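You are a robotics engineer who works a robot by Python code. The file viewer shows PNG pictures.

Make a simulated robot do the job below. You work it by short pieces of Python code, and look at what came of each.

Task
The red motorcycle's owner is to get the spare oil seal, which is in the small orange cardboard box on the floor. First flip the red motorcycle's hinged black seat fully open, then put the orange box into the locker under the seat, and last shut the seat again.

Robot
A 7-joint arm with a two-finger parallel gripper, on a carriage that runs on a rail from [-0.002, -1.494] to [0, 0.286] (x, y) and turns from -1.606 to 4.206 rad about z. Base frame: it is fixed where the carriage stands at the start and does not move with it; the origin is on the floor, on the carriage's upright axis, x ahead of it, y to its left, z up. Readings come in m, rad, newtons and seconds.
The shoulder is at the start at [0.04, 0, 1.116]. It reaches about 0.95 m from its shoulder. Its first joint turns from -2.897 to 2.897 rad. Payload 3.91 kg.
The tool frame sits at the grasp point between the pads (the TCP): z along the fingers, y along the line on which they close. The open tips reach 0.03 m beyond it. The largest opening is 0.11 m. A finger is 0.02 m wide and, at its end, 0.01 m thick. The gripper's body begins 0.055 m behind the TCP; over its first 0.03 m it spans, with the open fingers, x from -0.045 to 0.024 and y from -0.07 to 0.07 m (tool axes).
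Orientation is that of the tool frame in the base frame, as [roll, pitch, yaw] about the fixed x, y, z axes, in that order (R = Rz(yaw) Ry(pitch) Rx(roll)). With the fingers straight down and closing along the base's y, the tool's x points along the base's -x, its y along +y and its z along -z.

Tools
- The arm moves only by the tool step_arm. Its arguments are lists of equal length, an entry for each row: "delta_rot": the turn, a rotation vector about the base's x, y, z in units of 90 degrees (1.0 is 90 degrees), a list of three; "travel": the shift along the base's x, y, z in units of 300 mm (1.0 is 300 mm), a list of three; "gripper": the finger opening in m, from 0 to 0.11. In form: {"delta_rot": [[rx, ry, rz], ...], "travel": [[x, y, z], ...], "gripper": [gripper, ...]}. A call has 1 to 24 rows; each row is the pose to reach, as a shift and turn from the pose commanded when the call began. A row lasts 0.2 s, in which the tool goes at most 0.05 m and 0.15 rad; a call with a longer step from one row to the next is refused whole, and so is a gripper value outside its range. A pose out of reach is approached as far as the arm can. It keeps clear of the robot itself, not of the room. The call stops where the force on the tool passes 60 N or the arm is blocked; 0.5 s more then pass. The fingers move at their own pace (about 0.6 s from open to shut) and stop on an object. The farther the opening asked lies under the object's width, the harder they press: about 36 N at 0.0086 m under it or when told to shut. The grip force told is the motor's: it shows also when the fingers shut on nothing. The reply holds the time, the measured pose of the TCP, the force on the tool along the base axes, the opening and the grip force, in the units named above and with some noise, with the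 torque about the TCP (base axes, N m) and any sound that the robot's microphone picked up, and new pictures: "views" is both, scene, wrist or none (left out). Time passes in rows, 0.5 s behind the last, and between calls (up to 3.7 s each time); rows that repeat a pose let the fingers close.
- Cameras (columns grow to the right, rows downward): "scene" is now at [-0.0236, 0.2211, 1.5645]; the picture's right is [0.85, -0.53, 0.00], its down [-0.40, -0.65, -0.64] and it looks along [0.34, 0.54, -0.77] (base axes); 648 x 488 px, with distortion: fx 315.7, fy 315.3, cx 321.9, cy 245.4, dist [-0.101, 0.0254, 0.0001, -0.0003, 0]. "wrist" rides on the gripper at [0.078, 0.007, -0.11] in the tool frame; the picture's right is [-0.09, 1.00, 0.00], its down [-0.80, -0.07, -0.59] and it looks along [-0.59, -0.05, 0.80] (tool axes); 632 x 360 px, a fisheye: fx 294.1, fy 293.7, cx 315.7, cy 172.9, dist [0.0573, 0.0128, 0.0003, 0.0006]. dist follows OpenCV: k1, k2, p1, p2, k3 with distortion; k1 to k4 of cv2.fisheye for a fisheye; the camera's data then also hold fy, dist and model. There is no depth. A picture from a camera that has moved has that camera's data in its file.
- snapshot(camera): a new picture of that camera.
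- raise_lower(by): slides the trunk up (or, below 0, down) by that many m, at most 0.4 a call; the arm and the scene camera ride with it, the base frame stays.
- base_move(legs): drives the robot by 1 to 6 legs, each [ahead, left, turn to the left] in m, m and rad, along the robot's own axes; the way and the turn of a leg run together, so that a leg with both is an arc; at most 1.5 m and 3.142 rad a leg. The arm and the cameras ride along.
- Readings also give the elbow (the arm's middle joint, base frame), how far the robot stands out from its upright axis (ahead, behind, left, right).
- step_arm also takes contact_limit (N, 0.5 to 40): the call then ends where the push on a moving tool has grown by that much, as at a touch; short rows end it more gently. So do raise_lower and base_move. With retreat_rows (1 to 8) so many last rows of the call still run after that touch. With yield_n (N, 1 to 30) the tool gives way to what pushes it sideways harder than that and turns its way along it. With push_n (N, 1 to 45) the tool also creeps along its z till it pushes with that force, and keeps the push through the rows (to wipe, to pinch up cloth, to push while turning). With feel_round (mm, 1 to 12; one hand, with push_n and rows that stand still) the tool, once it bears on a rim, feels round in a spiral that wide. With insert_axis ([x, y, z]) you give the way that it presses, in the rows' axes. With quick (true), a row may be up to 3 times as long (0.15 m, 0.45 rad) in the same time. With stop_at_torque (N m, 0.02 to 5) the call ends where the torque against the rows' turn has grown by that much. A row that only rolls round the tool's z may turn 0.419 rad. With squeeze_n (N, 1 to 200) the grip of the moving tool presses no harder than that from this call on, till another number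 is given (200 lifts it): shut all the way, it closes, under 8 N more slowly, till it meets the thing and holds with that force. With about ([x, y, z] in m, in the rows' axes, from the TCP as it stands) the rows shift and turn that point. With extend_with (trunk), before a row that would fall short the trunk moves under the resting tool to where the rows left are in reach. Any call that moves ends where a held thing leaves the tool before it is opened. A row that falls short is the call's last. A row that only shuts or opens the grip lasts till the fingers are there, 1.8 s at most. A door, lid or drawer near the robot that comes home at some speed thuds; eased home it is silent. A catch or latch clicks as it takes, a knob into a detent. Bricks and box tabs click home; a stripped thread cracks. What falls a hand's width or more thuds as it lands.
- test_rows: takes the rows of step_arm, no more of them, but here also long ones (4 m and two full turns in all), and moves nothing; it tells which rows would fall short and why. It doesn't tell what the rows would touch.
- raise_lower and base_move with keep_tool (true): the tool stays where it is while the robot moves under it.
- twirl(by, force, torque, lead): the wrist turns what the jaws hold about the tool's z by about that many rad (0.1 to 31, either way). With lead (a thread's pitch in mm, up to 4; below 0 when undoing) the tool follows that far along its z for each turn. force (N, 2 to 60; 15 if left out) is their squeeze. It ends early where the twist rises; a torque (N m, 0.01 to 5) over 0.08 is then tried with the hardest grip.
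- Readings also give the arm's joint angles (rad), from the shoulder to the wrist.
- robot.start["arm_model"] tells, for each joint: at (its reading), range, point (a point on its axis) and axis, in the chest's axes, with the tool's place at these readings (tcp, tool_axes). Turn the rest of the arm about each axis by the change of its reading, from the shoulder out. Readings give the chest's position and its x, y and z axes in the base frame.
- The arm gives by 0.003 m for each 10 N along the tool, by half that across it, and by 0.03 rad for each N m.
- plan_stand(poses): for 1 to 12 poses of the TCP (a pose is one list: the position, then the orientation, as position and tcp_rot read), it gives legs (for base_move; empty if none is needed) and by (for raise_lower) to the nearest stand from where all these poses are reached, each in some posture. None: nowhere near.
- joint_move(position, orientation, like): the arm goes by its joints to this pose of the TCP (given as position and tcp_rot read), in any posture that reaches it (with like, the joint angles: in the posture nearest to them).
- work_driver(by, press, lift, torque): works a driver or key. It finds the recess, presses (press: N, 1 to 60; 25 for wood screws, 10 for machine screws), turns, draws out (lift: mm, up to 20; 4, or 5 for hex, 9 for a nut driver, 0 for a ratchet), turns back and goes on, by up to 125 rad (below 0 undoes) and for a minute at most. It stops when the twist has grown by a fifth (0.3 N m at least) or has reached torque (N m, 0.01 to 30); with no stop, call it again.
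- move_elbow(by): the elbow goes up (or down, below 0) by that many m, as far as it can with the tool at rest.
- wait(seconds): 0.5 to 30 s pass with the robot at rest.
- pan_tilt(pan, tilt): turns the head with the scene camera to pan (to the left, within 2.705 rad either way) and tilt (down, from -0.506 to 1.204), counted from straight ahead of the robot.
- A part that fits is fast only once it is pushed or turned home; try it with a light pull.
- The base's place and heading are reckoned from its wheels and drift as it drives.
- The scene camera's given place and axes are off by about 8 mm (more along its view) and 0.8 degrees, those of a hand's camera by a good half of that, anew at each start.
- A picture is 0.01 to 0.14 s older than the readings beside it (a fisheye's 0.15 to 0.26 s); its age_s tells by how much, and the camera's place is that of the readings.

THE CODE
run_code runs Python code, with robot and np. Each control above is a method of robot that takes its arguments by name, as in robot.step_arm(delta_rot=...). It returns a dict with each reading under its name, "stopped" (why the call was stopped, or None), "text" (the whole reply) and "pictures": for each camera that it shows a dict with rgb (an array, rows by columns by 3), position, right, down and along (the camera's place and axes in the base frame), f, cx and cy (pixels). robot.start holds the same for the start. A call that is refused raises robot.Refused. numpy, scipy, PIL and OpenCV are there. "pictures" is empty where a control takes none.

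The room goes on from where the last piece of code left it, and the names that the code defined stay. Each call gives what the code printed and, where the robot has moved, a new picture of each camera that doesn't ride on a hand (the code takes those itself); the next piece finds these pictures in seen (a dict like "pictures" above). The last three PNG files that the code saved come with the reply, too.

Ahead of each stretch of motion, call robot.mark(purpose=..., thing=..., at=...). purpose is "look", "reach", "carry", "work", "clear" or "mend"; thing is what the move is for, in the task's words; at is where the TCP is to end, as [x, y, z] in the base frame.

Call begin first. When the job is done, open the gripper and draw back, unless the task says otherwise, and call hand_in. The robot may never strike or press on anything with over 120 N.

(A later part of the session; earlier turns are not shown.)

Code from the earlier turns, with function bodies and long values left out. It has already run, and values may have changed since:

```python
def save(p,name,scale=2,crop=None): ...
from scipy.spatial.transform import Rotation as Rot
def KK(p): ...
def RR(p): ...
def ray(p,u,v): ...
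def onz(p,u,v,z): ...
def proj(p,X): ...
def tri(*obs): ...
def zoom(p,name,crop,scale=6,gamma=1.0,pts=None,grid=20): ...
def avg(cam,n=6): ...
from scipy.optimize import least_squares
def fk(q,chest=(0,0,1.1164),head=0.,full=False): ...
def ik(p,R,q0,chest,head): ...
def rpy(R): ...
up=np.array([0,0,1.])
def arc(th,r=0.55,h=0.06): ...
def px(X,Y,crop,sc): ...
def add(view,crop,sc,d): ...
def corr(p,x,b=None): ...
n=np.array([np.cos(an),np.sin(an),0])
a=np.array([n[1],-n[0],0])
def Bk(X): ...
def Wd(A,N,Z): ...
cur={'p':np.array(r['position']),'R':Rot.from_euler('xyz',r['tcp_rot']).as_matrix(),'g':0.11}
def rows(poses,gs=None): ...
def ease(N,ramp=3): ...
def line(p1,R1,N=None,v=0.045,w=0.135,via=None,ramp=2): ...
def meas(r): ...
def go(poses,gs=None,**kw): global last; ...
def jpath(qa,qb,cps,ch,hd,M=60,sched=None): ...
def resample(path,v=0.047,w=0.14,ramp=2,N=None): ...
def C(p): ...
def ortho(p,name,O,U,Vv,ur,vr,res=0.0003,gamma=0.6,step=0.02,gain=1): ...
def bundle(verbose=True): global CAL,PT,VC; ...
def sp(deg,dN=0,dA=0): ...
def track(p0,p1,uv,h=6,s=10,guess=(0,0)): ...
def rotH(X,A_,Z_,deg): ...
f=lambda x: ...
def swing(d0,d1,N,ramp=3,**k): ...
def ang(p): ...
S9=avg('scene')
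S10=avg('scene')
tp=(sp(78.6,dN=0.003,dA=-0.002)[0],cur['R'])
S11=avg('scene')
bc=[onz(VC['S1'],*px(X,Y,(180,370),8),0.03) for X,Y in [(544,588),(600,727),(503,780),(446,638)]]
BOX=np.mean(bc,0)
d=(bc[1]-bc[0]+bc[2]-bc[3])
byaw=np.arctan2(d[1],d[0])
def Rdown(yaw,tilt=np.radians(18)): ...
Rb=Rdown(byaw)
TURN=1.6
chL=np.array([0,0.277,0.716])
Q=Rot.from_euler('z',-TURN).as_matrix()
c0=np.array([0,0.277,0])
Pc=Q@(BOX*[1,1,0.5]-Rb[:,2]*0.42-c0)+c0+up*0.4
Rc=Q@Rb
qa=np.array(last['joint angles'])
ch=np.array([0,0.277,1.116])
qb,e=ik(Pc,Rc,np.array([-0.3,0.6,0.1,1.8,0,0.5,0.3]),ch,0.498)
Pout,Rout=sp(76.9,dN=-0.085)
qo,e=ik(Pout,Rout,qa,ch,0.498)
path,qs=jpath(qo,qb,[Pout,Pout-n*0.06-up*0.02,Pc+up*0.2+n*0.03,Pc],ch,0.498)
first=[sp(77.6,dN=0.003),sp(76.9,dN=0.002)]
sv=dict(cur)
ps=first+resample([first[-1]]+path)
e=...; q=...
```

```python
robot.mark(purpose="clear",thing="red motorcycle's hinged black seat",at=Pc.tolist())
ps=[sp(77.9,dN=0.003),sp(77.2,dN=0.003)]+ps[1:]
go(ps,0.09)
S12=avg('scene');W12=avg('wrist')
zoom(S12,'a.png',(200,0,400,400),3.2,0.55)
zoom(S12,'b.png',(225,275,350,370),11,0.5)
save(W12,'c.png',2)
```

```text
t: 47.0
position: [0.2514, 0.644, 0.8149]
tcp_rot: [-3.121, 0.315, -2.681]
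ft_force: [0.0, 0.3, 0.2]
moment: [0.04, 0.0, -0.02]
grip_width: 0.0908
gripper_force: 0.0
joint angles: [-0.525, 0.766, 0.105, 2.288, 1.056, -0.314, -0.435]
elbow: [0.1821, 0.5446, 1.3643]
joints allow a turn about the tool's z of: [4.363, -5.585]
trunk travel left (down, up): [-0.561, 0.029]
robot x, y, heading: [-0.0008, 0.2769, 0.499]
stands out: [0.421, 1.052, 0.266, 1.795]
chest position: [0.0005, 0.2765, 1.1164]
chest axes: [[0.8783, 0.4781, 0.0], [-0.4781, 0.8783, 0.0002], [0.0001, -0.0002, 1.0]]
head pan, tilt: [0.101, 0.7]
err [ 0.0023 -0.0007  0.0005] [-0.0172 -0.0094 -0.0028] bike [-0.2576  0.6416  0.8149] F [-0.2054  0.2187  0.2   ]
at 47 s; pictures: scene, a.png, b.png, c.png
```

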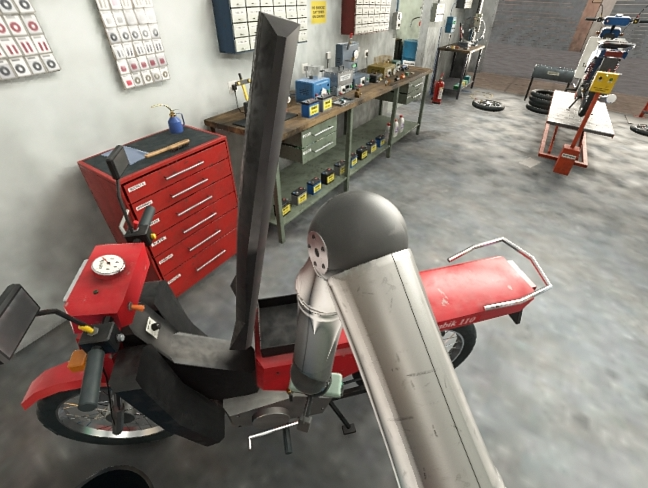

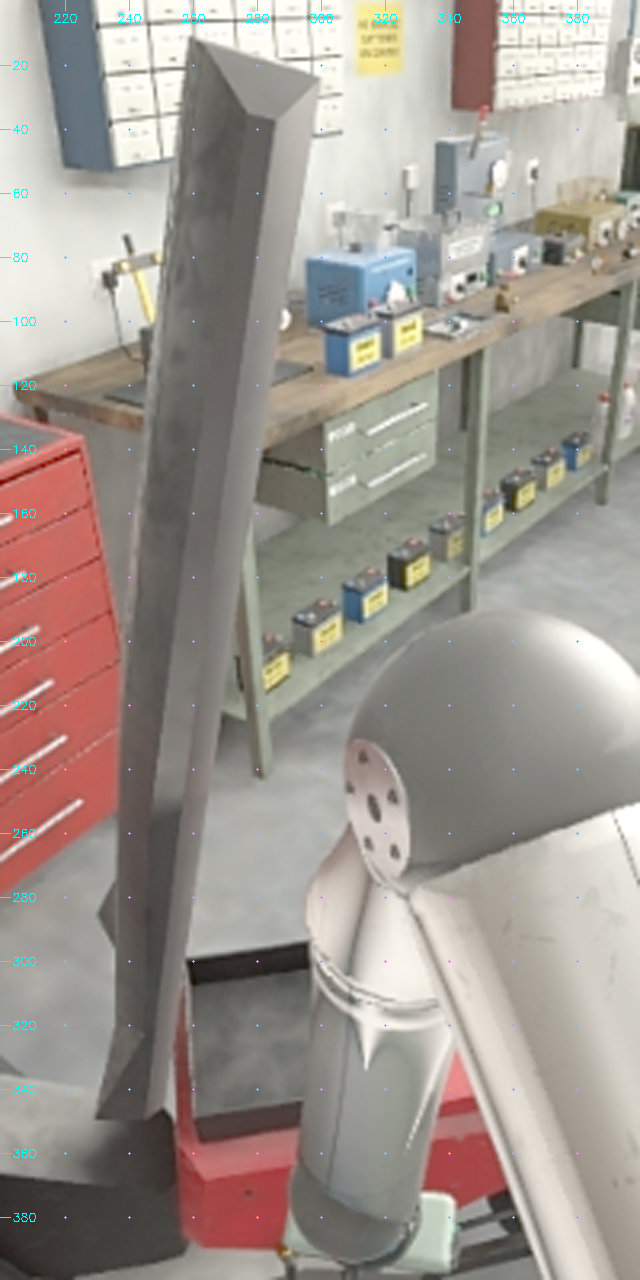

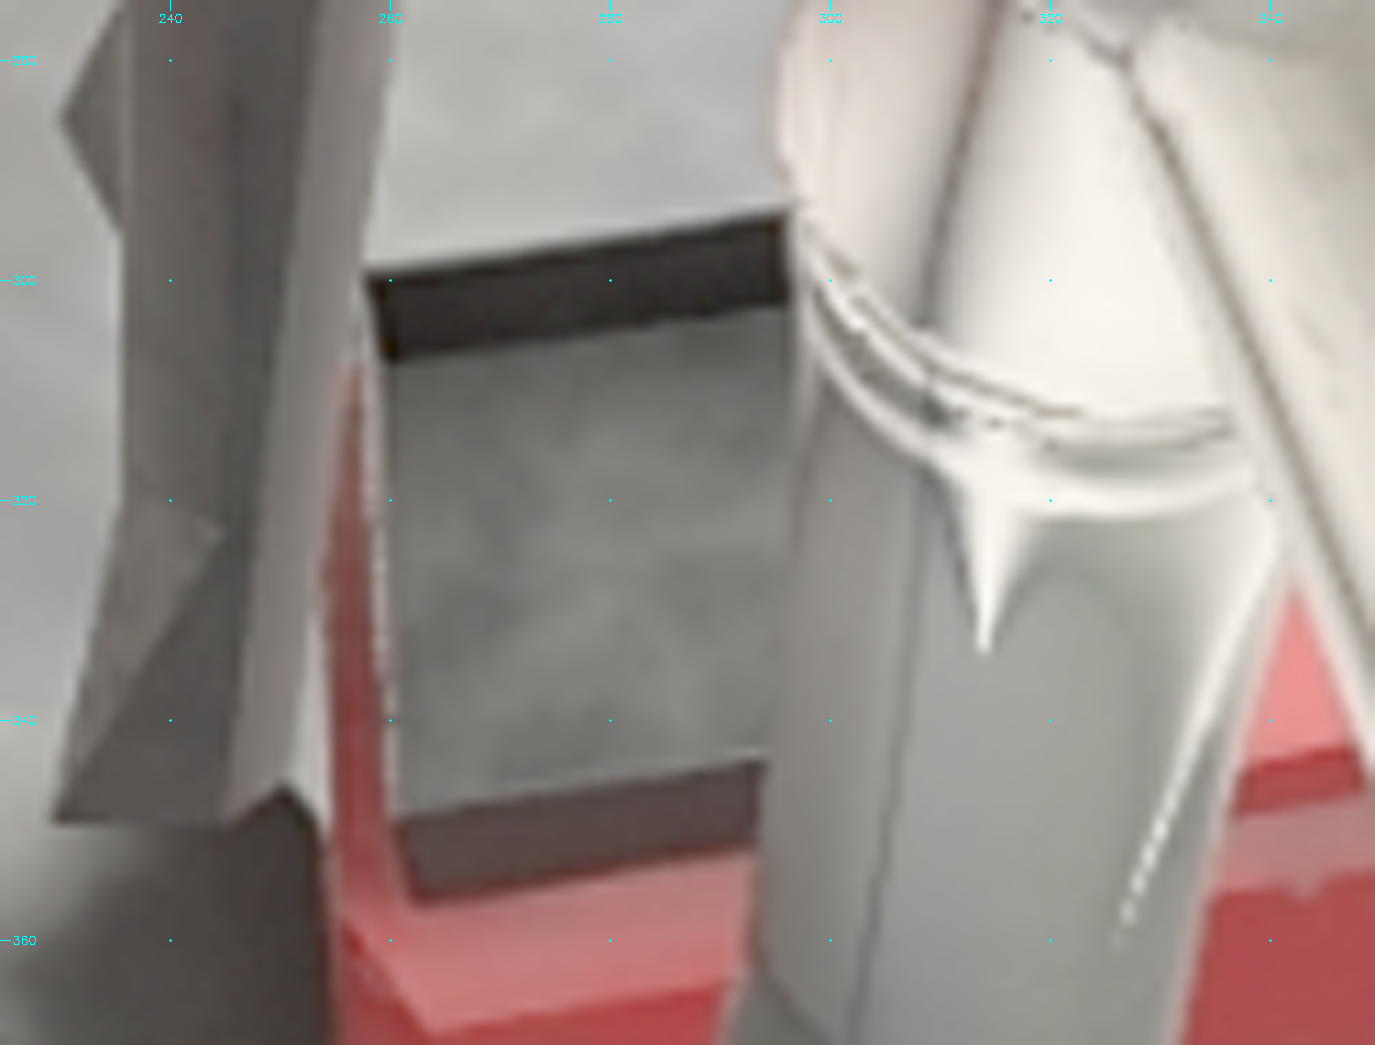

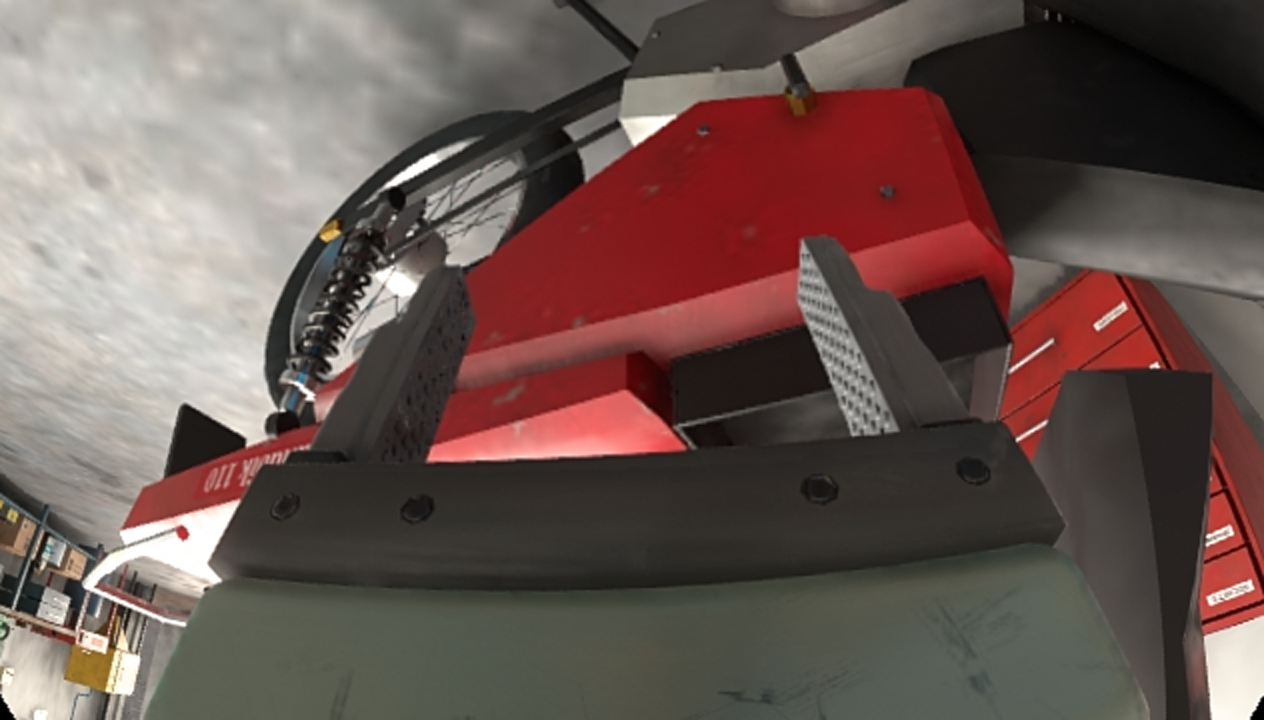

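```python
Lc=last
for k,u0,u1 in [('fl top',px(398,818,(225,275),11),(504.5,170.5)),('fl bot',px(414,905,(225,275),11),(491.5,138)),('rear top',px(1041,1081,(0,0),3.2),(336.8,213)),('rear bot',px(1040,1107,(0,0),3.2),(335,179))]:
    X,e=tri((C(S12),*u0),(C(W12),*u1));print(k,Bk(X),e)
robot.mark(purpose="reach",thing="small orange cardboard box",at=(BOX*[1,1,0.5]-Rb[:,2]*0.42).tolist())
r=robot.base_move(legs=[[0,0,TURN]]);print(r['text'])
if not r['stopped']:
    r=robot.raise_lower(by=-0.4);print(r['text'])
last=r;cur['p'],cur['R']=meas(r)
S13=avg('scene');W13=avg('wrist')
zoom(W13,'a.png',(0,0,632,360),2.5,0.8,grid=50,pts=proj(C(W13),bc))
zoom(S13,'b.png',(0,0,648,488),2.5,0.8,grid=50,pts=proj(C(S13),bc))
```

```text
fl top [-0.3935  0.8361  0.7267] [0.0019, 0.0019]
fl bot [-0.3953  0.8382  0.6789] [0.0015, 0.0015]
rear top [-0.1976  0.8328  0.7302] [0.0014, 0.0014]
rear bot [-0.1968  0.8361  0.6793] [0.0021, 0.0021]
t: 51.1
position: [-0.3733, 0.5185, 0.8146]
tcp_rot: [-3.12, 0.316, -1.087]
ft_force: [0.5, 0.1, -0.9]
moment: [0.0, 0.02, -0.01]
grip_width: 0.0908
gripper_force: 0.0
joint angles: [-0.527, 0.766, 0.105, 2.288, 1.058, -0.314, -0.436]
elbow: [-0.2719, 0.4519, 1.3641]
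trunk travel left (down, up): [-0.561, 0.029]
robot x, y, heading: [-0.003, 0.2781, 2.093]
stands out: [0.421, 1.775, 1.091, 0.211]
chest position: [0.0004, 0.2767, 1.1164]
chest axes: [[-0.4984, 0.867, 0.0], [-0.867, -0.4984, 0.0], [0.0, -0.0001, 1.0]]
head pan, tilt: [0.101, 0.7]
t: 56.4
position: [-0.3741, 0.5186, 0.4157]
tcp_rot: [-3.122, 0.315, -1.09]
ft_force: [0.4, 0.5, 0.1]
moment: [-0.01, 0.01, -0.01]
grip_width: 0.0908
gripper_force: 0.2
joint angles: [-0.527, 0.764, 0.101, 2.288, 1.056, -0.312, -0.435]
elbow: [-0.2734, 0.4518, 0.9633]
trunk travel left (down, up): [-0.161, 0.429]
robot x, y, heading: [-0.003, 0.2781, 2.091]
stands out: [0.421, 1.776, 1.089, 0.211]
chest position: [0.0006, 0.2777, 0.7166]
chest axes: [[-0.4976, 0.8674, 0.0], [-0.8674, -0.4976, 0.0], [0.0, 0.0, 1.0]]
head pan, tilt: [0.101, 0.7]
at 56 s; pictures: scene, a.png, b.png
```

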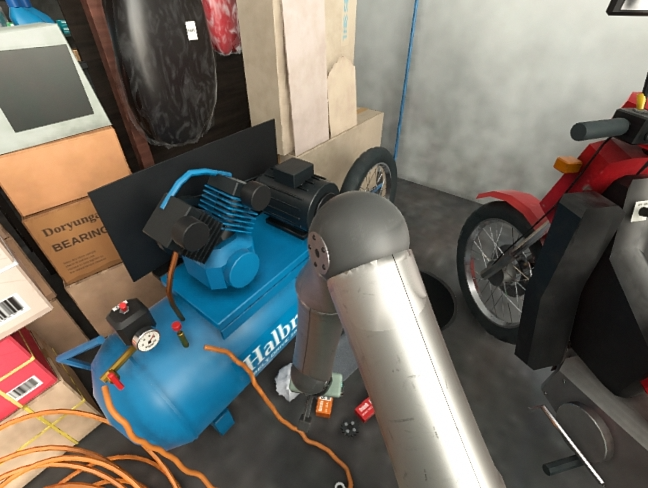

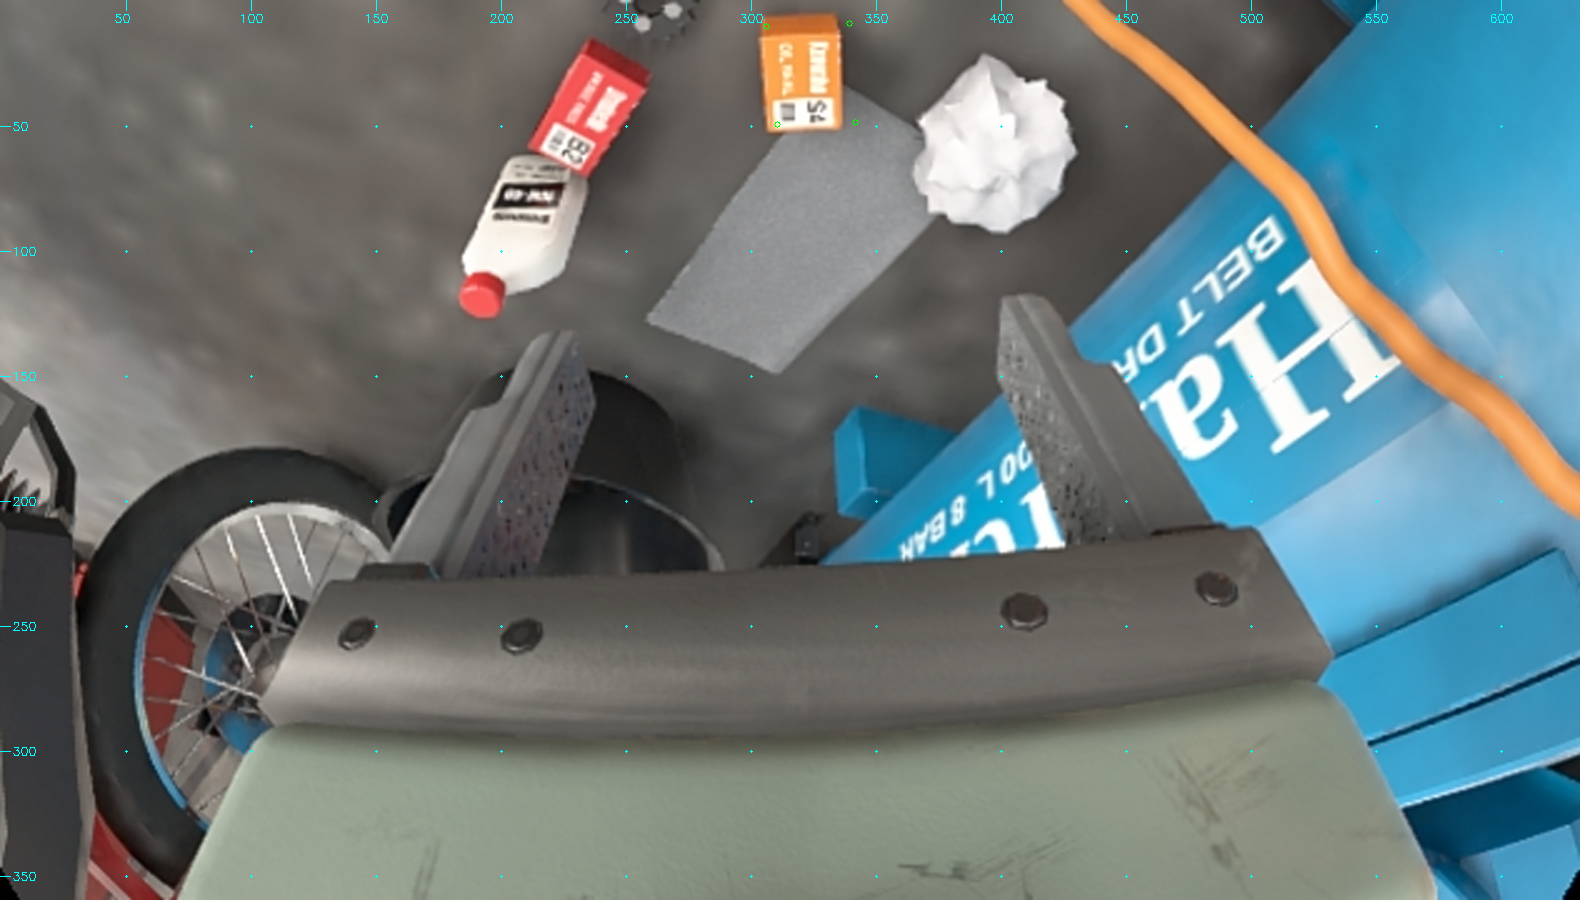

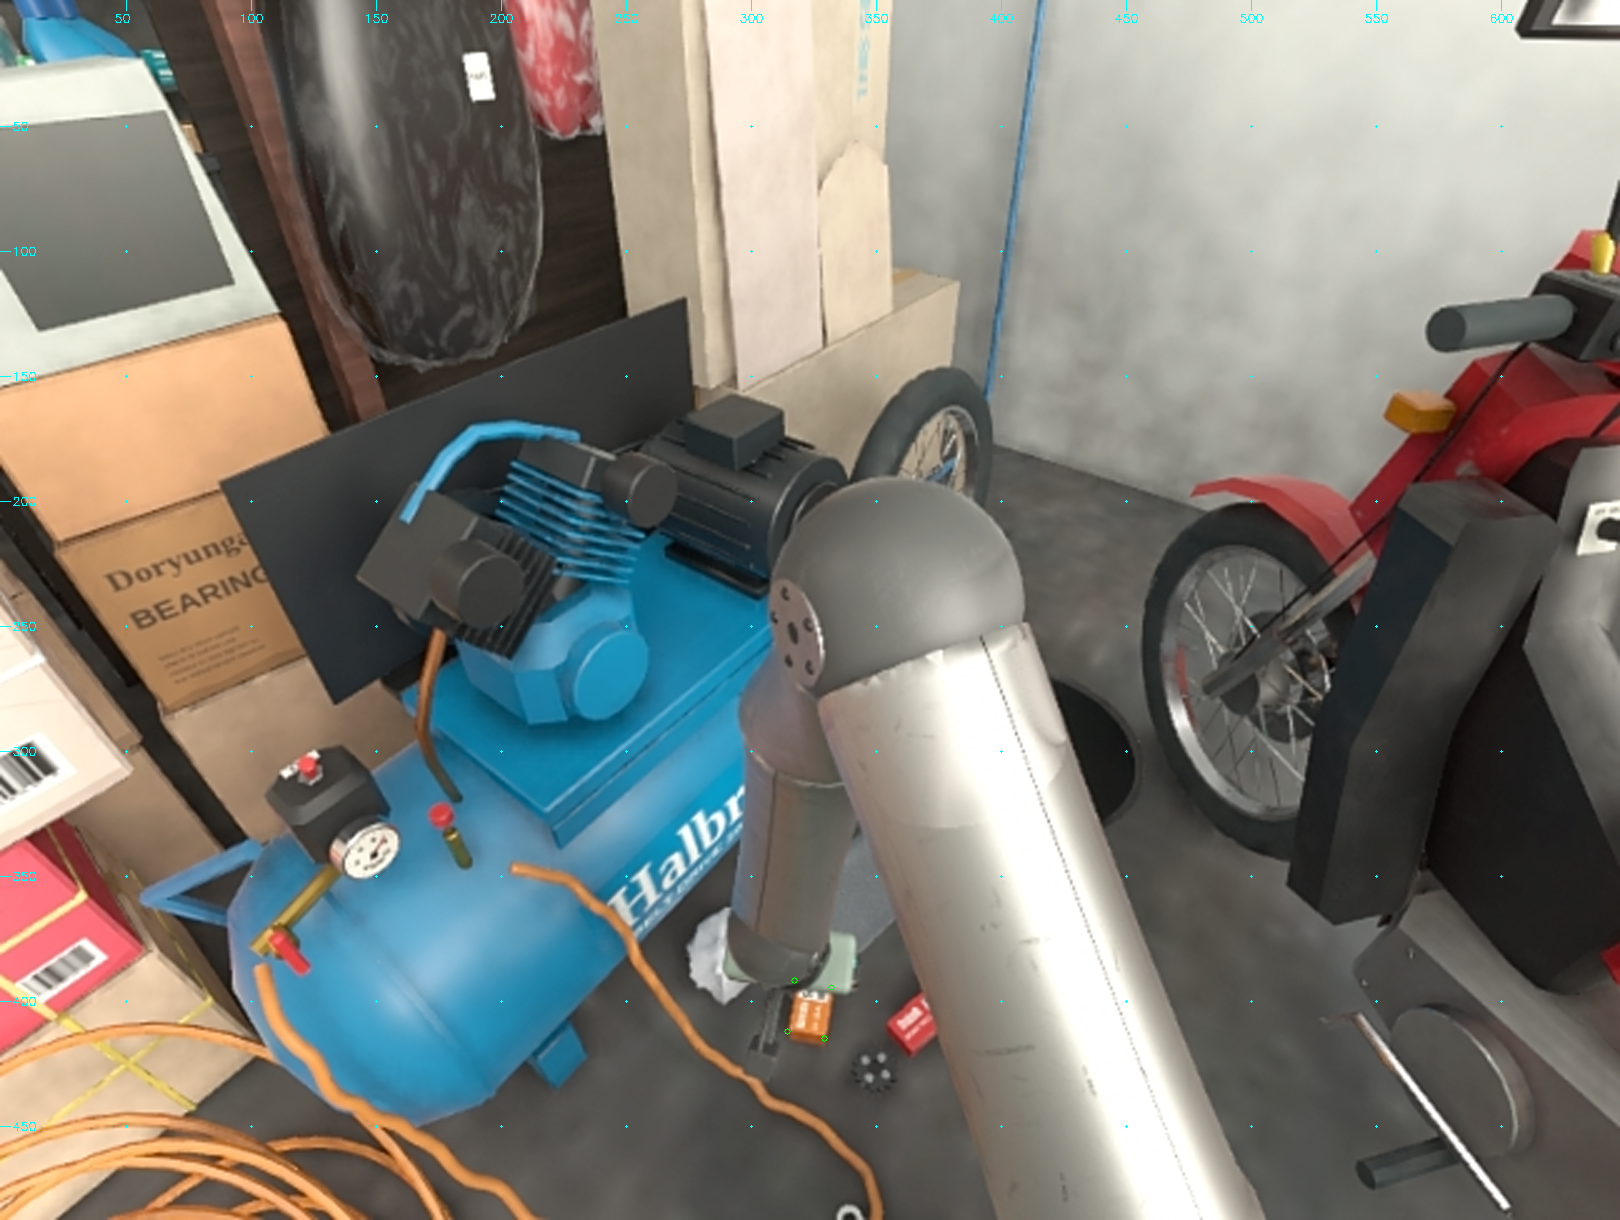

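```python
zoom(W13,'a.png',(285,0,355,65),16,0.8,grid=10)
def dense(pl,m=30): 
    pl=np.array(pl,float);return np.vstack([np.linspace(pl[i],pl[i+1],m) for i in range(len(pl)-1)])
hs=dense([(205,346),(225,351),(249,372),(263,396),(278,415),(297,428),(307,438),(322,445),(345,465),(351,480)])
for vv,pts in [(C(W13),[(427,0),(470,38),(520,80),(540,115),(590,162),(628,197)]),(VC['S0'],[(200,487),(219,472),(237,464)])]:
  for uv in pts:
    b=min((tri((vv,*uv),(C(S13),*h)) for h in hs),key=lambda x:x[1][0]);print(uv,b)
```

```text
(427, 0) (array([-0.5677,  0.5104,  0.0197]), [0.0002, 0.0002])
(470, 38) (array([-0.6151,  0.5078,  0.1126]), [0.0001, 0.0001])
(520, 80) (array([-0.5818,  0.4786,  0.2693]), [0.0, 0.0])
(540, 115) (array([-0.6026,  0.4832,  0.303 ]), [0.0035, 0.0035])
(590, 162) (array([-0.5504,  0.456 ,  0.3974]), [0.0037, 0.0037])
(628, 197) (array([-0.5331,  0.4438,  0.4369]), [0.0028, 0.0028])
(200, 487) (array([-0.4078,  0.4968,  0.0545]), [0.0001, 0.0001])
(219, 472) (array([-0.3337,  0.5169,  0.0092]), [0.0005, 0.0005])
(237, 464) (array([-0.2561,  0.5052,  0.0158]), [0.0, 0.0])
at 56 s; pictures: a.png
```

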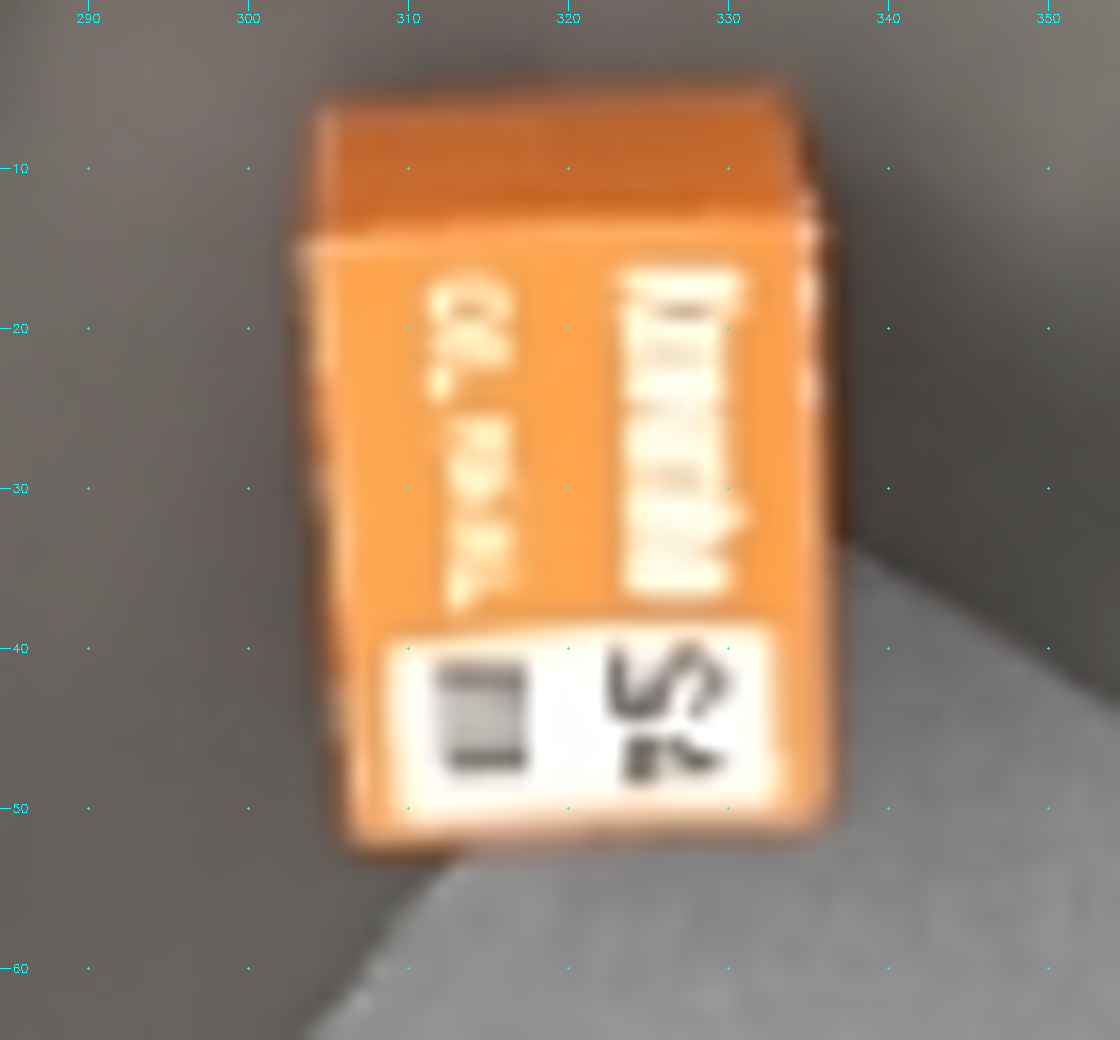

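```python
cr=(285,0)
top=[px(X,Y,cr,16) for X,Y in [(347,855),(297,245),(826,222),(836,835)]];bot=[px(X,Y,cr,16) for X,Y in [(314,103),(790,86)]]
print([onz(C(W13),*u,0) for u in bot])
for h in (0.025,0.03,0.035): print(h,np.array([onz(C(W13),*u,h) for u in top]))
bc=[onz(C(W13),*u,0.03) for u in top]
BOX=np.mean(bc,0);d=(bc[1]-bc[0]+bc[2]-bc[3]);byaw=np.arctan2(d[1],d[0]);print(BOX,np.degrees(byaw))
Rb=Rdown(byaw)
def grasp_pt(): return np.array([BOX[0],BOX[1],0.0185])-Rb[:,2]*0.018
Pp=grasp_pt()-Rb[:,2]*0.075
ps=line(Pp,Rb,v=0.04)
t=robot.test_rows(**rows(ps+[(grasp_pt(),Rb)]))['text'];print(t)
if t.startswith('every'):
    robot.mark(purpose="reach",thing="small orange cardboard box",at=grasp_pt().tolist())
    go(ps,0.085)
    W14=avg('wrist');zoom(W14,'a.png',(200,0,440,240),5,0.8,pts=proj(C(W14),bc))
```

```text
[array([-0.3922,  0.6142,  0.    ]), array([-0.4377,  0.5931,  0.    ])]
0.025 [[-0.4249  0.6872  0.025 ]
 [-0.3932  0.6198  0.025 ]
 [-0.442   0.5967  0.025 ]
 [-0.4744  0.6638  0.025 ]]
0.03 [[-0.4239  0.6843  0.03  ]
 [-0.3925  0.6176  0.03  ]
 [-0.4408  0.5948  0.03  ]
 [-0.4728  0.6612  0.03  ]]
0.035 [[-0.4229  0.6815  0.035 ]
 [-0.3919  0.6155  0.035 ]
 [-0.4396  0.5929  0.035 ]
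 [-0.4713  0.6586  0.035 ]]
[-0.4325  0.6395  0.03  ] -64.51845342799399
every row is in reach
t: 58.9
position: [-0.4202, 0.6142, 0.1057]
tcp_rot: [-3.14, 0.313, -1.124]
ft_force: [0.3, -0.3, 0.3]
moment: [0.03, 0.02, 0.0]
grip_width: 0.0856
gripper_force: 0.1
joint angles: [-0.405, 1.635, 0.072, 1.419, 0.833, -0.286, -0.377]
elbow: [-0.3198, 0.535, 0.6569]
joints allow a turn about the tool's z of: [4.363, -4.887]
trunk travel left (down, up): [-0.161, 0.429]
robot x, y, heading: [-0.003, 0.2781, 2.091]
stands out: [0.528, 1.776, 1.089, 0.211]
chest position: [0.0001, 0.2766, 0.7182]
chest axes: [[-0.4976, 0.8674, 0.0], [-0.8674, -0.4976, 0.0], [0.0, 0.0, 1.0]]
head pan, tilt: [0.101, 0.7]
err [-0.0001  0.0007 -0.0012] [-0.0004 -0.0019  0.0016] bike [-0.7268  0.1601  0.1057] F [ 0.4241 -0.0133  0.3   ]
at 59 s; pictures: scene, a.png
```

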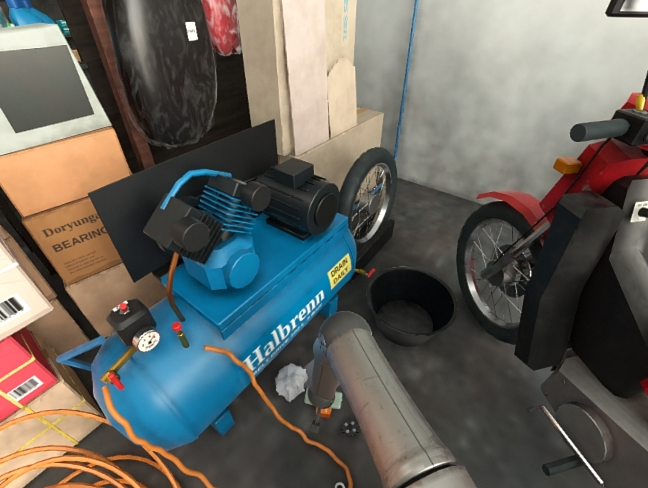

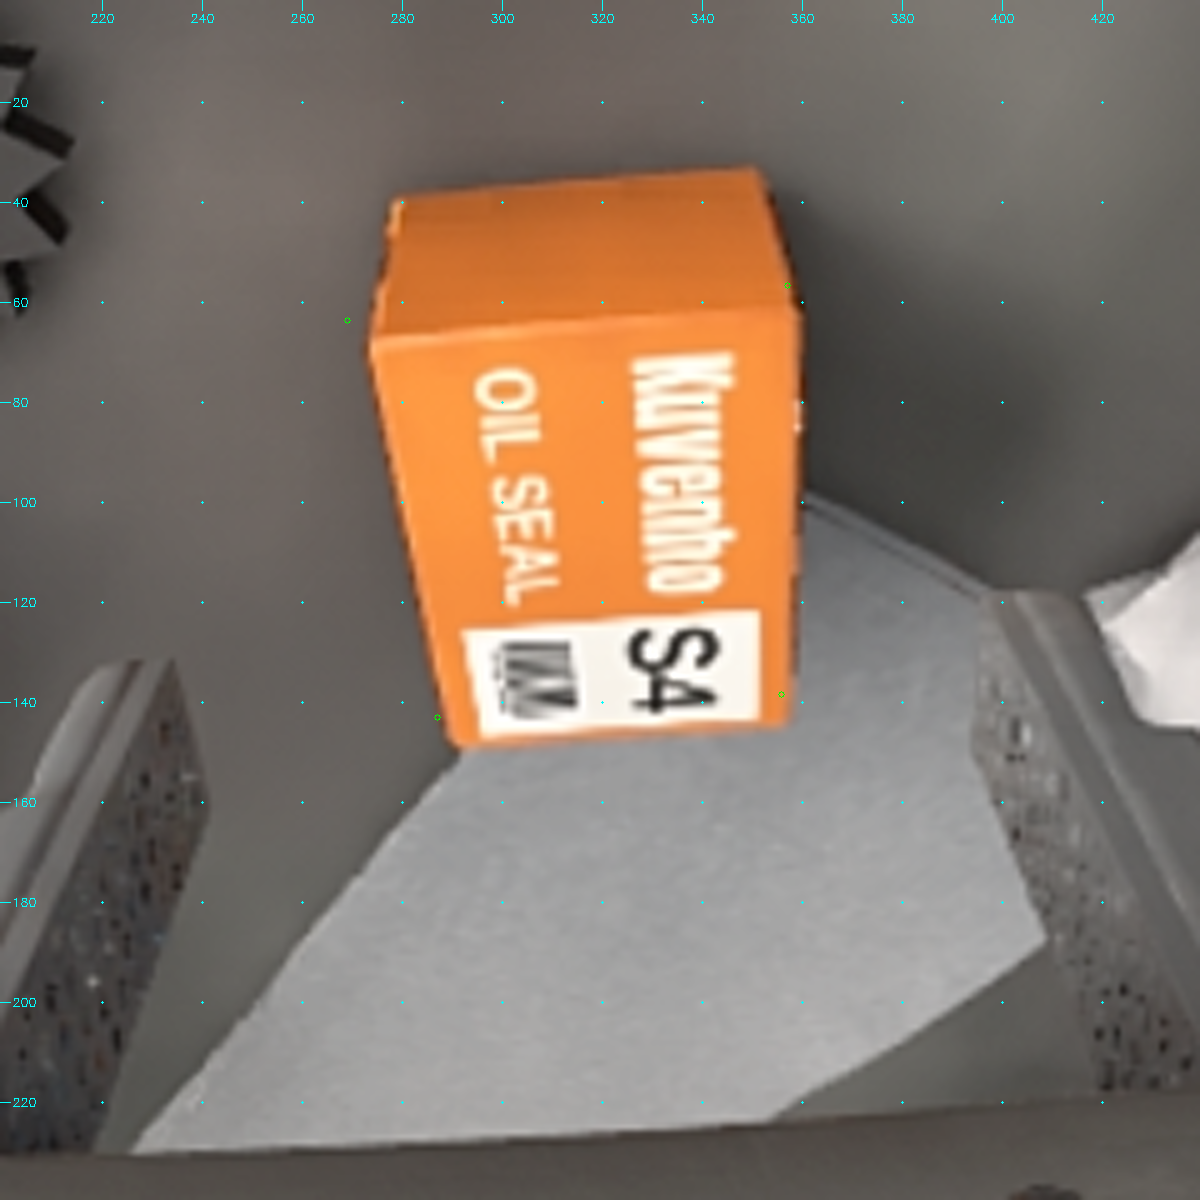

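```python
cr=(200,0)
top2=[px(X,Y,cr,5) for X,Y in [(454,750),(366,340),(805,307),(790,728)]];bot2=[px(X,Y,cr,5) for X,Y in [(392,196),(760,166)]]
def boxpts(x):
    c=np.array([x[0],x[1],0]);d=np.array([np.cos(x[2]),np.sin(x[2]),0]);e=np.cross(up,d);L,Wi,Hh=x[3:6]
    T=[c-d*L/2+e*Wi/2,c+d*L/2+e*Wi/2,c+d*L/2-e*Wi/2,c-d*L/2-e*Wi/2]
    return np.array([t+up*Hh for t in T]+T[1:3])
res=least_squares(lambda x:(proj(C(W14),boxpts(x))-np.array(top2+bot2)).ravel(),[BOX[0],BOX[1],byaw,.074,.053,.028]);print(res.x,np.degrees(res.x[2]),res.fun)
for u,v in zip(top+bot,top2+bot2): print(tri((C(W13),*u),(C(W14),*v)))
BX=res.x
print('mat',onz(C(W14),361,98,0.002),onz(C(W14),292,149,0.002),onz(C(W14),396,118,0.002),'rag',onz(C(W14),417,119,0.03))
```

```text
[-0.4341  0.6386 -1.1293  0.0752  0.0512  0.0364] -64.70196440028971 [ 0.4827 -0.0583  0.092   0.28   -0.6652  0.1353 -0.5457 -0.0739 -0.5205 -0.1745  1.2382 -0.2232]
(array([-0.4231,  0.6769,  0.0426]), [0.0017, 0.0017])
(array([-0.3934,  0.6158,  0.0352]), [0.0016, 0.0016])
(array([-0.4369,  0.588 ,  0.0473]), [0.0003, 0.0003])
(array([-0.4684,  0.6534,  0.0449]), [0.0001, 0.0001])
(array([-0.3936,  0.6145,  0.0009]), [0.0016, 0.0016])
(array([-0.4331,  0.585 ,  0.0224]), [0.0004, 0.0004])
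mat [-0.4719  0.6428  0.002 ] [-0.4387  0.7215  0.002 ] [-0.511   0.6514  0.002 ] rag [-0.5069  0.6254  0.03  ]
at 59 s; pictures: none, as the robot has not moved
```

```python
BOX=np.array([BX[0],BX[1],0]);Rb=Rdown(BX[2])
PG=BOX+up*0.0235-Rb[:,2]*0.018
robot.mark(purpose="reach",thing="small orange cardboard box",at=PG.tolist())
ps=line(PG,Rb,v=0.018)
go(ps+[ps[-1]],[0.085]*len(ps)+[0.0],squeeze_n=14)
LG=last
W15=avg('wrist');zoom(W15,'a.png',(150,0,490,300),4,0.8)
```

```text
t: 62.8
position: [-0.4304, 0.6352, 0.0386]
tcp_rot: [-3.14, 0.311, -1.122]
ft_force: [0.0, -0.3, 0.9]
moment: [-0.01, -0.03, -0.05]
grip_width: 0.0487
gripper_force: 14.1
joint angles: [-0.525, 1.848, -0.112, 1.089, 1.03, -0.093, -0.396]
elbow: [-0.3228, 0.4915, 0.5793]
joints allow a turn about the tool's z of: [4.363, -5.411]
trunk travel left (down, up): [-0.161, 0.429]
robot x, y, heading: [-0.003, 0.2781, 2.091]
stands out: [0.551, 1.776, 1.089, 0.211]
chest position: [0.0001, 0.2766, 0.7182]
chest axes: [[-0.4976, 0.8674, 0.0], [-0.8674, -0.4976, 0.0], [0.0, 0.0, 1.0]]
head pan, tilt: [0.101, 0.7]
err [ 0.0014  0.0016 -0.002 ] [-0.0022 -0.0027  0.0068] bike [-0.7486  0.1684  0.0386] F [ 0.2054 -0.2187  0.9   ]
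at 63 s; pictures: scene, a.png
```

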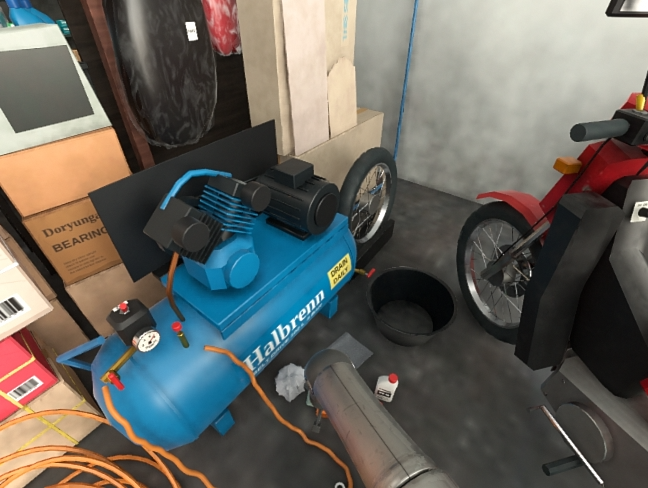

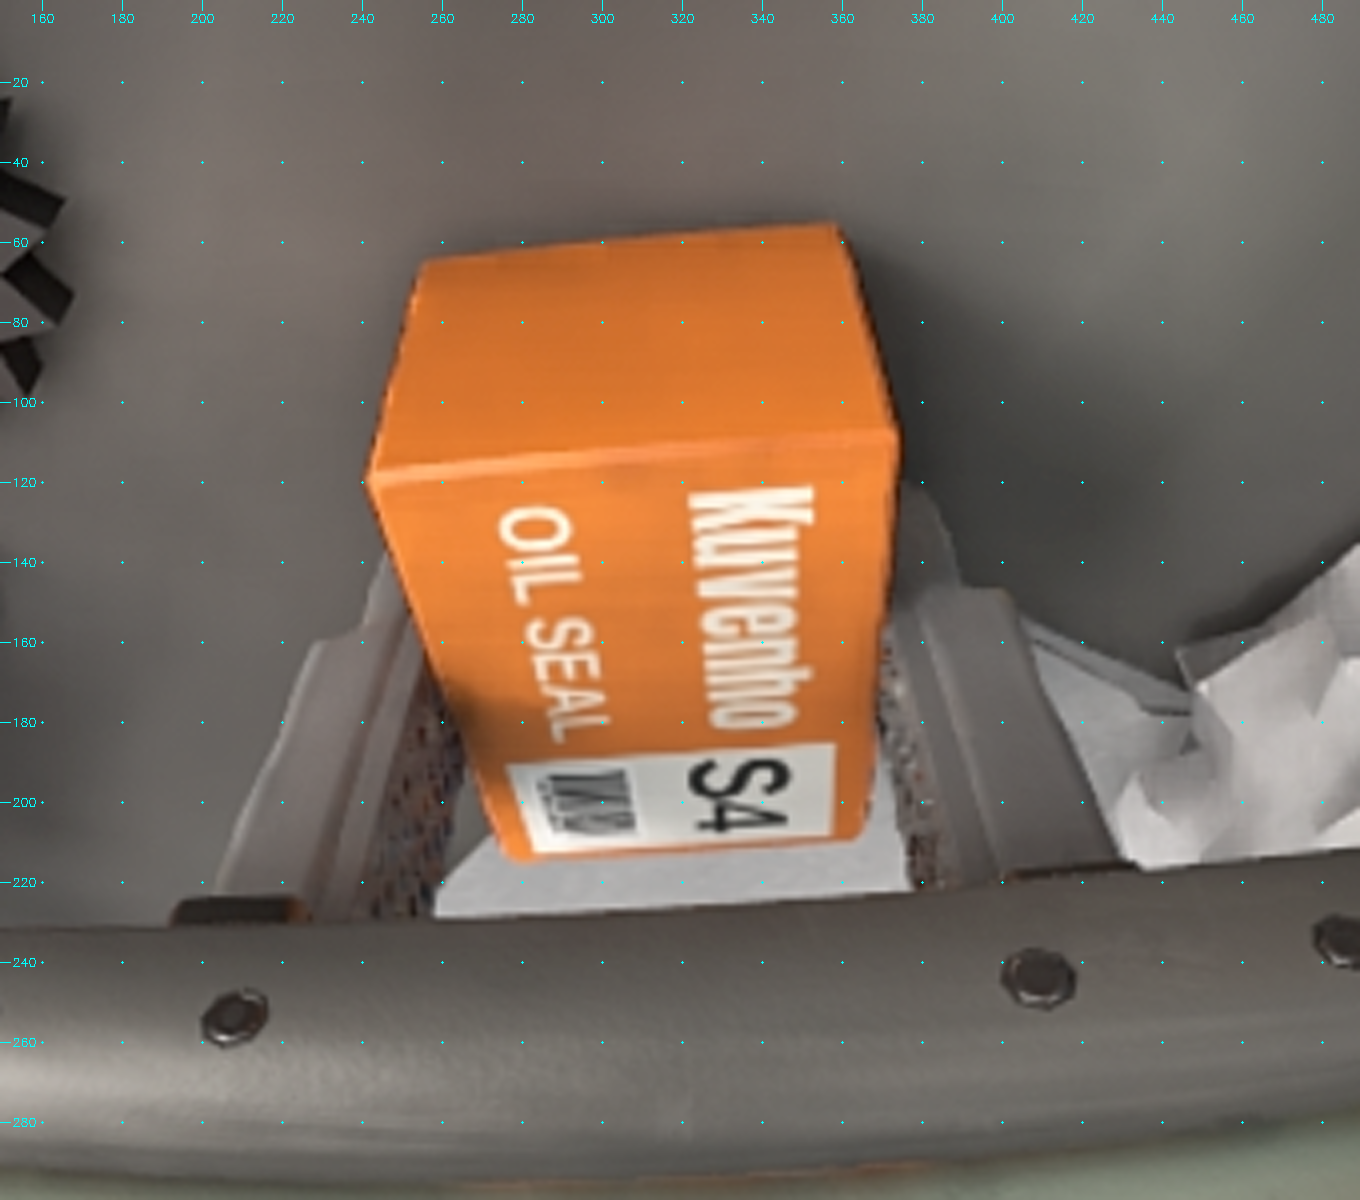

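```python
Rl=Rdown(np.arctan2(a[1],a[0]))
PL=Wd(-0.287,0.925,0.683+0.039)
for zc in (1.116,1.05):
    ch=np.array([0,0.277,zc]);q=np.array([-0.3,1.0,0.0,1.0,-0.3,1.0,1.4]);print(zc)
    for P in (PL,PL+up*0.1,Wd(-0.25,0.8,0.85),Wd(-0.25,0.68,0.86)):
        q,e=ik(P,Rl,q,ch,0.499);print(q,round(e,4),Bk(fk(q,ch,0.499,True)[2][3]),Bk(fk(q,ch,0.499,True)[2][5]))
RISE=0.36;TURN2=2.091-0.499
Q=Rot.from_euler('z',TURN2).as_matrix()
Pm=Q@(Wd(-0.25,0.67,0.86)-c0)+c0-up*RISE;Rm=Q@Rl;print(Pm)
qa=np.array(last['joint angles']);chL=np.array(last['chest position'])
qb,e=ik(Pm,Rm,q,chL,2.091);print(qb,e)
P1=cur['p']+up*0.05
qo,e=ik(P1,Rb,qa,chL,2.091);print(qo,e)
path,qs=jpath(qo,qb,[P1,P1+up*0.1,Pm],chL,2.091)
path[0]=(P1,Rb);path[-1]=(Pm,Rm)
ps=resample([(cur['p'],cur['R'])]+path,v=0.04);print(len(ps))
q=qa
for p,R in ps:
    q,e=ik(p,R,q,chL,2.091);print(q,round(e,4),p,R[:,2])
ext=[(Q@(P-c0)+c0-up*RISE,Rm) for P in (Wd(-0.25,0.8,0.85),PL+up*0.1,PL)]
print(robot.test_rows(**rows(ps+ext))['text'])
```

```text
1.116
[-0.1284  1.5796  0.7359  0.7669 -0.5416  0.9333 -1.3871] 0.0003 [-0.1305  0.6177  1.0846] [-0.2237  0.9247  0.9171]
[-0.0736  1.3772  0.7576  0.9422 -0.521   0.9814 -1.3141] 0.0 [-0.1108  0.6132  1.1621] [-0.2236  0.925   1.0169]
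[ 0.1668  1.0787  0.7406  1.6217 -0.5343  0.6743 -1.2029] 0.0001 [-0.0375  0.5598  1.2709] [-0.1866  0.8001  1.0449]
[ 0.2461  0.8744  0.7116  2.0655 -0.5479  0.414  -1.1132] 0.0001 [-0.0323  0.515   1.3378] [-0.1866  0.6801  1.0549]
1.05
[-0.0774  1.4498  0.7795  0.9006 -0.5715  0.9641 -1.3163] 0.0003 [-0.1123  0.6158  1.0691] [-0.2237  0.9248  0.917 ]
[-0.041   1.2799  0.819   0.9881 -0.5365  1.0559 -1.2693] 0.0 [-0.1021  0.6048  1.1342] [-0.2236  0.925   1.0169]
[ 0.2292  0.9887  0.8475  1.6401 -0.527   0.7828 -1.1712] 0.0001 [-0.029   0.5375  1.238 ] [-0.1866  0.8001  1.0449]
[ 0.3724  0.7788  0.8884  2.0795 -0.5138  0.5563 -1.0985] 0.0001 [-0.0189  0.4775  1.3037] [-0.1866  0.6801  1.0549]
[-0.3883  0.5452  0.5   ]
[ 0.3345  0.81    0.8239  2.1098 -0.5565  0.4797 -1.0771] 1.4113861777241351e-05
[-0.461   1.6914 -0.0167  1.2901  0.9202 -0.1815 -0.388 ] 7.708192094540888e-05
19
[-0.4986  1.7952 -0.0676  1.158   0.9863 -0.1317 -0.3957] 0.0 [-0.4318  0.6336  0.056 ] [-0.1321  0.2794 -0.9511]
[-0.4628  1.7023 -0.0191  1.2766  0.9271 -0.1784 -0.3923] 0.0 [-0.4318  0.6336  0.0868] [-0.1321  0.2794 -0.9511]
[-0.3595  1.6338  0.0577  1.3466  0.8045 -0.1264 -0.4601] 0.0 [-0.4314  0.6329  0.1093] [-0.1661  0.184  -0.9688]
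[-0.2529  1.5757  0.1356  1.4093  0.6933 -0.0666 -0.5477] 0.0 [-0.4304  0.6308  0.1326] [-0.2083  0.0846 -0.9744]
[-0.1561  1.5225  0.206   1.4713  0.5993 -0.0073 -0.6397] 0.0 [-0.4287  0.6274  0.1581] [-0.2508 -0.0062 -0.968 ]
[-0.0704  1.4722  0.2684  1.5322  0.5182  0.0503 -0.7316] 0.0 [-0.4265  0.623   0.1852] [-0.2898 -0.0871 -0.9531]
[ 0.0036  1.4232  0.3234  1.5915  0.4466  0.105  -0.8211] 0.0 [-0.4239  0.6176  0.2134] [-0.3226 -0.1576 -0.9333]
[ 0.0659  1.3738  0.3717  1.6493  0.382   0.1555 -0.9066] 0.0 [-0.421   0.6117  0.2422] [-0.3473 -0.2175 -0.9122]
[ 0.1166  1.3227  0.414   1.7051  0.3228  0.2014 -0.9871] 0.0 [-0.4178  0.6052  0.2711] [-0.3628 -0.2671 -0.8928]
[ 0.1562  1.269   0.4507  1.7587  0.2676  0.2423 -1.0621] 0.0 [-0.4145  0.5985  0.2997] [-0.3689 -0.3063 -0.8775]
[ 0.1852  1.212   0.4825  1.81    0.2155  0.2781 -1.1311] 0.0 [-0.4111  0.5917  0.3277] [-0.3662 -0.3351 -0.8681]
[ 0.2044  1.1513  0.5096  1.8589  0.1656  0.3091 -1.1939] 0.0 [-0.4078  0.5848  0.3548] [-0.3556 -0.3534 -0.8652]
[ 0.2145  1.0868  0.5325  1.9052  0.1174  0.3355 -1.2505] 0.0 [-0.4044  0.578   0.3808] [-0.3386 -0.361  -0.8689]
[ 0.2165  1.0188  0.5512  1.9491  0.0703  0.358  -1.3011] 0.0 [-0.4012  0.5714  0.4058] [-0.3167 -0.3579 -0.8784]
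[ 0.2115  0.9476  0.5663  1.9907  0.0237  0.3771 -1.3461] 0.0 [-0.398   0.5649  0.4297] [-0.2916 -0.3441 -0.8925]
[ 0.1994  0.8734  0.5772  2.03   -0.0228  0.393  -1.3853] 0.0 [-0.3949  0.5586  0.4526] [-0.2647 -0.3194 -0.9099]
[ 0.1812  0.7969  0.5843  2.0674 -0.07    0.4067 -1.4191] 0.0 [-0.3919  0.5524  0.4746] [-0.2376 -0.2845 -0.9288]
[ 0.1624  0.7343  0.5872  2.096  -0.1086  0.4162 -1.4422] 0.0 [-0.3895  0.5476  0.4917] [-0.2167 -0.2494 -0.9438]
[ 0.1516  0.7026  0.5877  2.1099 -0.1283  0.4206 -1.4526] 0.0 [-0.3883  0.5452  0.5   ] [-0.2067 -0.2297 -0.9511]
every row is in reach
at 63 s; pictures: scene
```

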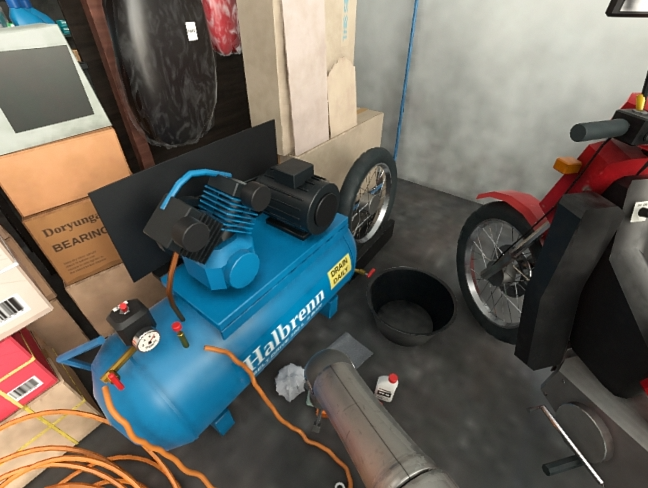

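```python
Pm=Q@(Wd(-0.25,0.64,0.85)-c0)+c0-up*RISE
qb,e=ik(Pm,Rm,np.array([0.2,0.72,0.65,2.1,-0.3,0.4,-1.3]),chL,2.091);print(qb,e)
path,qs=jpath(qo,qb,[P1,P1+up*0.1,Pm],chL,2.091)
path[0]=(P1,Rb);path[-1]=(Pm,Rm)
ps=resample([(cur['p'],cur['R'])]+path,v=0.04);print(len(ps))
t=robot.test_rows(**rows(ps+ext))['text'];print(t)
assert t.startswith('every')
robot.mark(purpose="carry",thing="small orange cardboard box",at=PL.tolist())
r=go(ps,0.0)
assert not r['stopped'] and r['grip_width']>0.04
r=robot.raise_lower(by=RISE);print(r['text'])
assert not r['stopped']
S16=avg('scene',3);save(S16,'b.png',2)
r=robot.base_move(legs=[[0,0,0.499-r['robot x, y, heading'][2]]]);print(r['text'])
last=r;cur['p'],cur['R']=meas(r)
S17=avg('scene');W17=avg('wrist')
zoom(W17,'a.png',(0,0,632,360),2.5,0.6,grid=50)
```

```text
[ 0.2246  0.717   0.6599  2.2048 -0.2955  0.3518 -1.3045] 1.0419087156434083e-05
18
every row is in reach
t: 66.9
position: [-0.3659, 0.5263, 0.4884]
tcp_rot: [3.141, 0.313, 0.841]
ft_force: [-0.3, 0.3, -0.5]
moment: [-0.03, -0.03, 0.01]
grip_width: 0.049
gripper_force: 13.4
joint angles: [0.18, 0.695, 0.604, 2.204, -0.169, 0.344, -1.424]
elbow: [-0.1293, 0.5546, 0.9879]
joints allow a turn about the tool's z of: [5.585, -2.443]
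trunk travel left (down, up): [-0.161, 0.429]
robot x, y, heading: [-0.003, 0.2781, 2.091]
stands out: [0.473, 1.776, 1.089, 0.211]
chest position: [0.0006, 0.2773, 0.7159]
chest axes: [[-0.4976, 0.8674, 0.0], [-0.8674, -0.4976, 0.0], [0.0, 0.0, 1.0]]
head pan, tilt: [0.101, 0.7]
err [ 0.0001  0.0011 -0.0016] [ 0.0005 -0.0012  0.0032] bike [-0.627   0.1332  0.4884] F [-0.4241  0.0133 -0.5   ]
t: 71.6
position: [-0.3665, 0.5267, 0.8481]
tcp_rot: [3.141, 0.314, 0.843]
ft_force: [0.2, 0.7, -0.5]
moment: [-0.01, -0.01, -0.03]
grip_width: 0.049
gripper_force: 13.4
joint angles: [0.171, 0.693, 0.592, 2.204, -0.147, 0.342, -1.445]
elbow: [-0.1319, 0.5545, 1.3467]
trunk travel left (down, up): [-0.521, 0.069]
robot x, y, heading: [-0.003, 0.2781, 2.091]
stands out: [0.473, 1.776, 1.089, 0.211]
chest position: [-0.0006, 0.2759, 1.0761]
chest axes: [[-0.4976, 0.8674, 0.0001], [-0.8674, -0.4976, 0.0], [0.0, -0.0001, 1.0]]
head pan, tilt: [0.101, 0.7]
t: 75.9
position: [0.2555, 0.6385, 0.8471]
tcp_rot: [-3.141, 0.315, -0.748]
ft_force: [0.6, 0.0, -0.5]
moment: [0.0, 0.0, -0.01]
grip_width: 0.049
gripper_force: 13.6
joint angles: [0.173, 0.689, 0.593, 2.204, -0.145, 0.344, -1.445]
elbow: [0.2798, 0.404, 1.3492]
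trunk travel left (down, up): [-0.521, 0.069]
robot x, y, heading: [-0.001, 0.2755, 0.499]
stands out: [0.473, 1.06, 0.249, 1.791]
chest position: [-0.0006, 0.276, 1.0757]
chest axes: [[0.8759, 0.4825, 0.0], [-0.4825, 0.8759, -0.0001], [0.0, 0.0, 1.0]]
head pan, tilt: [0.101, 0.7]
at 76 s; pictures: scene, b.png, a.png
```

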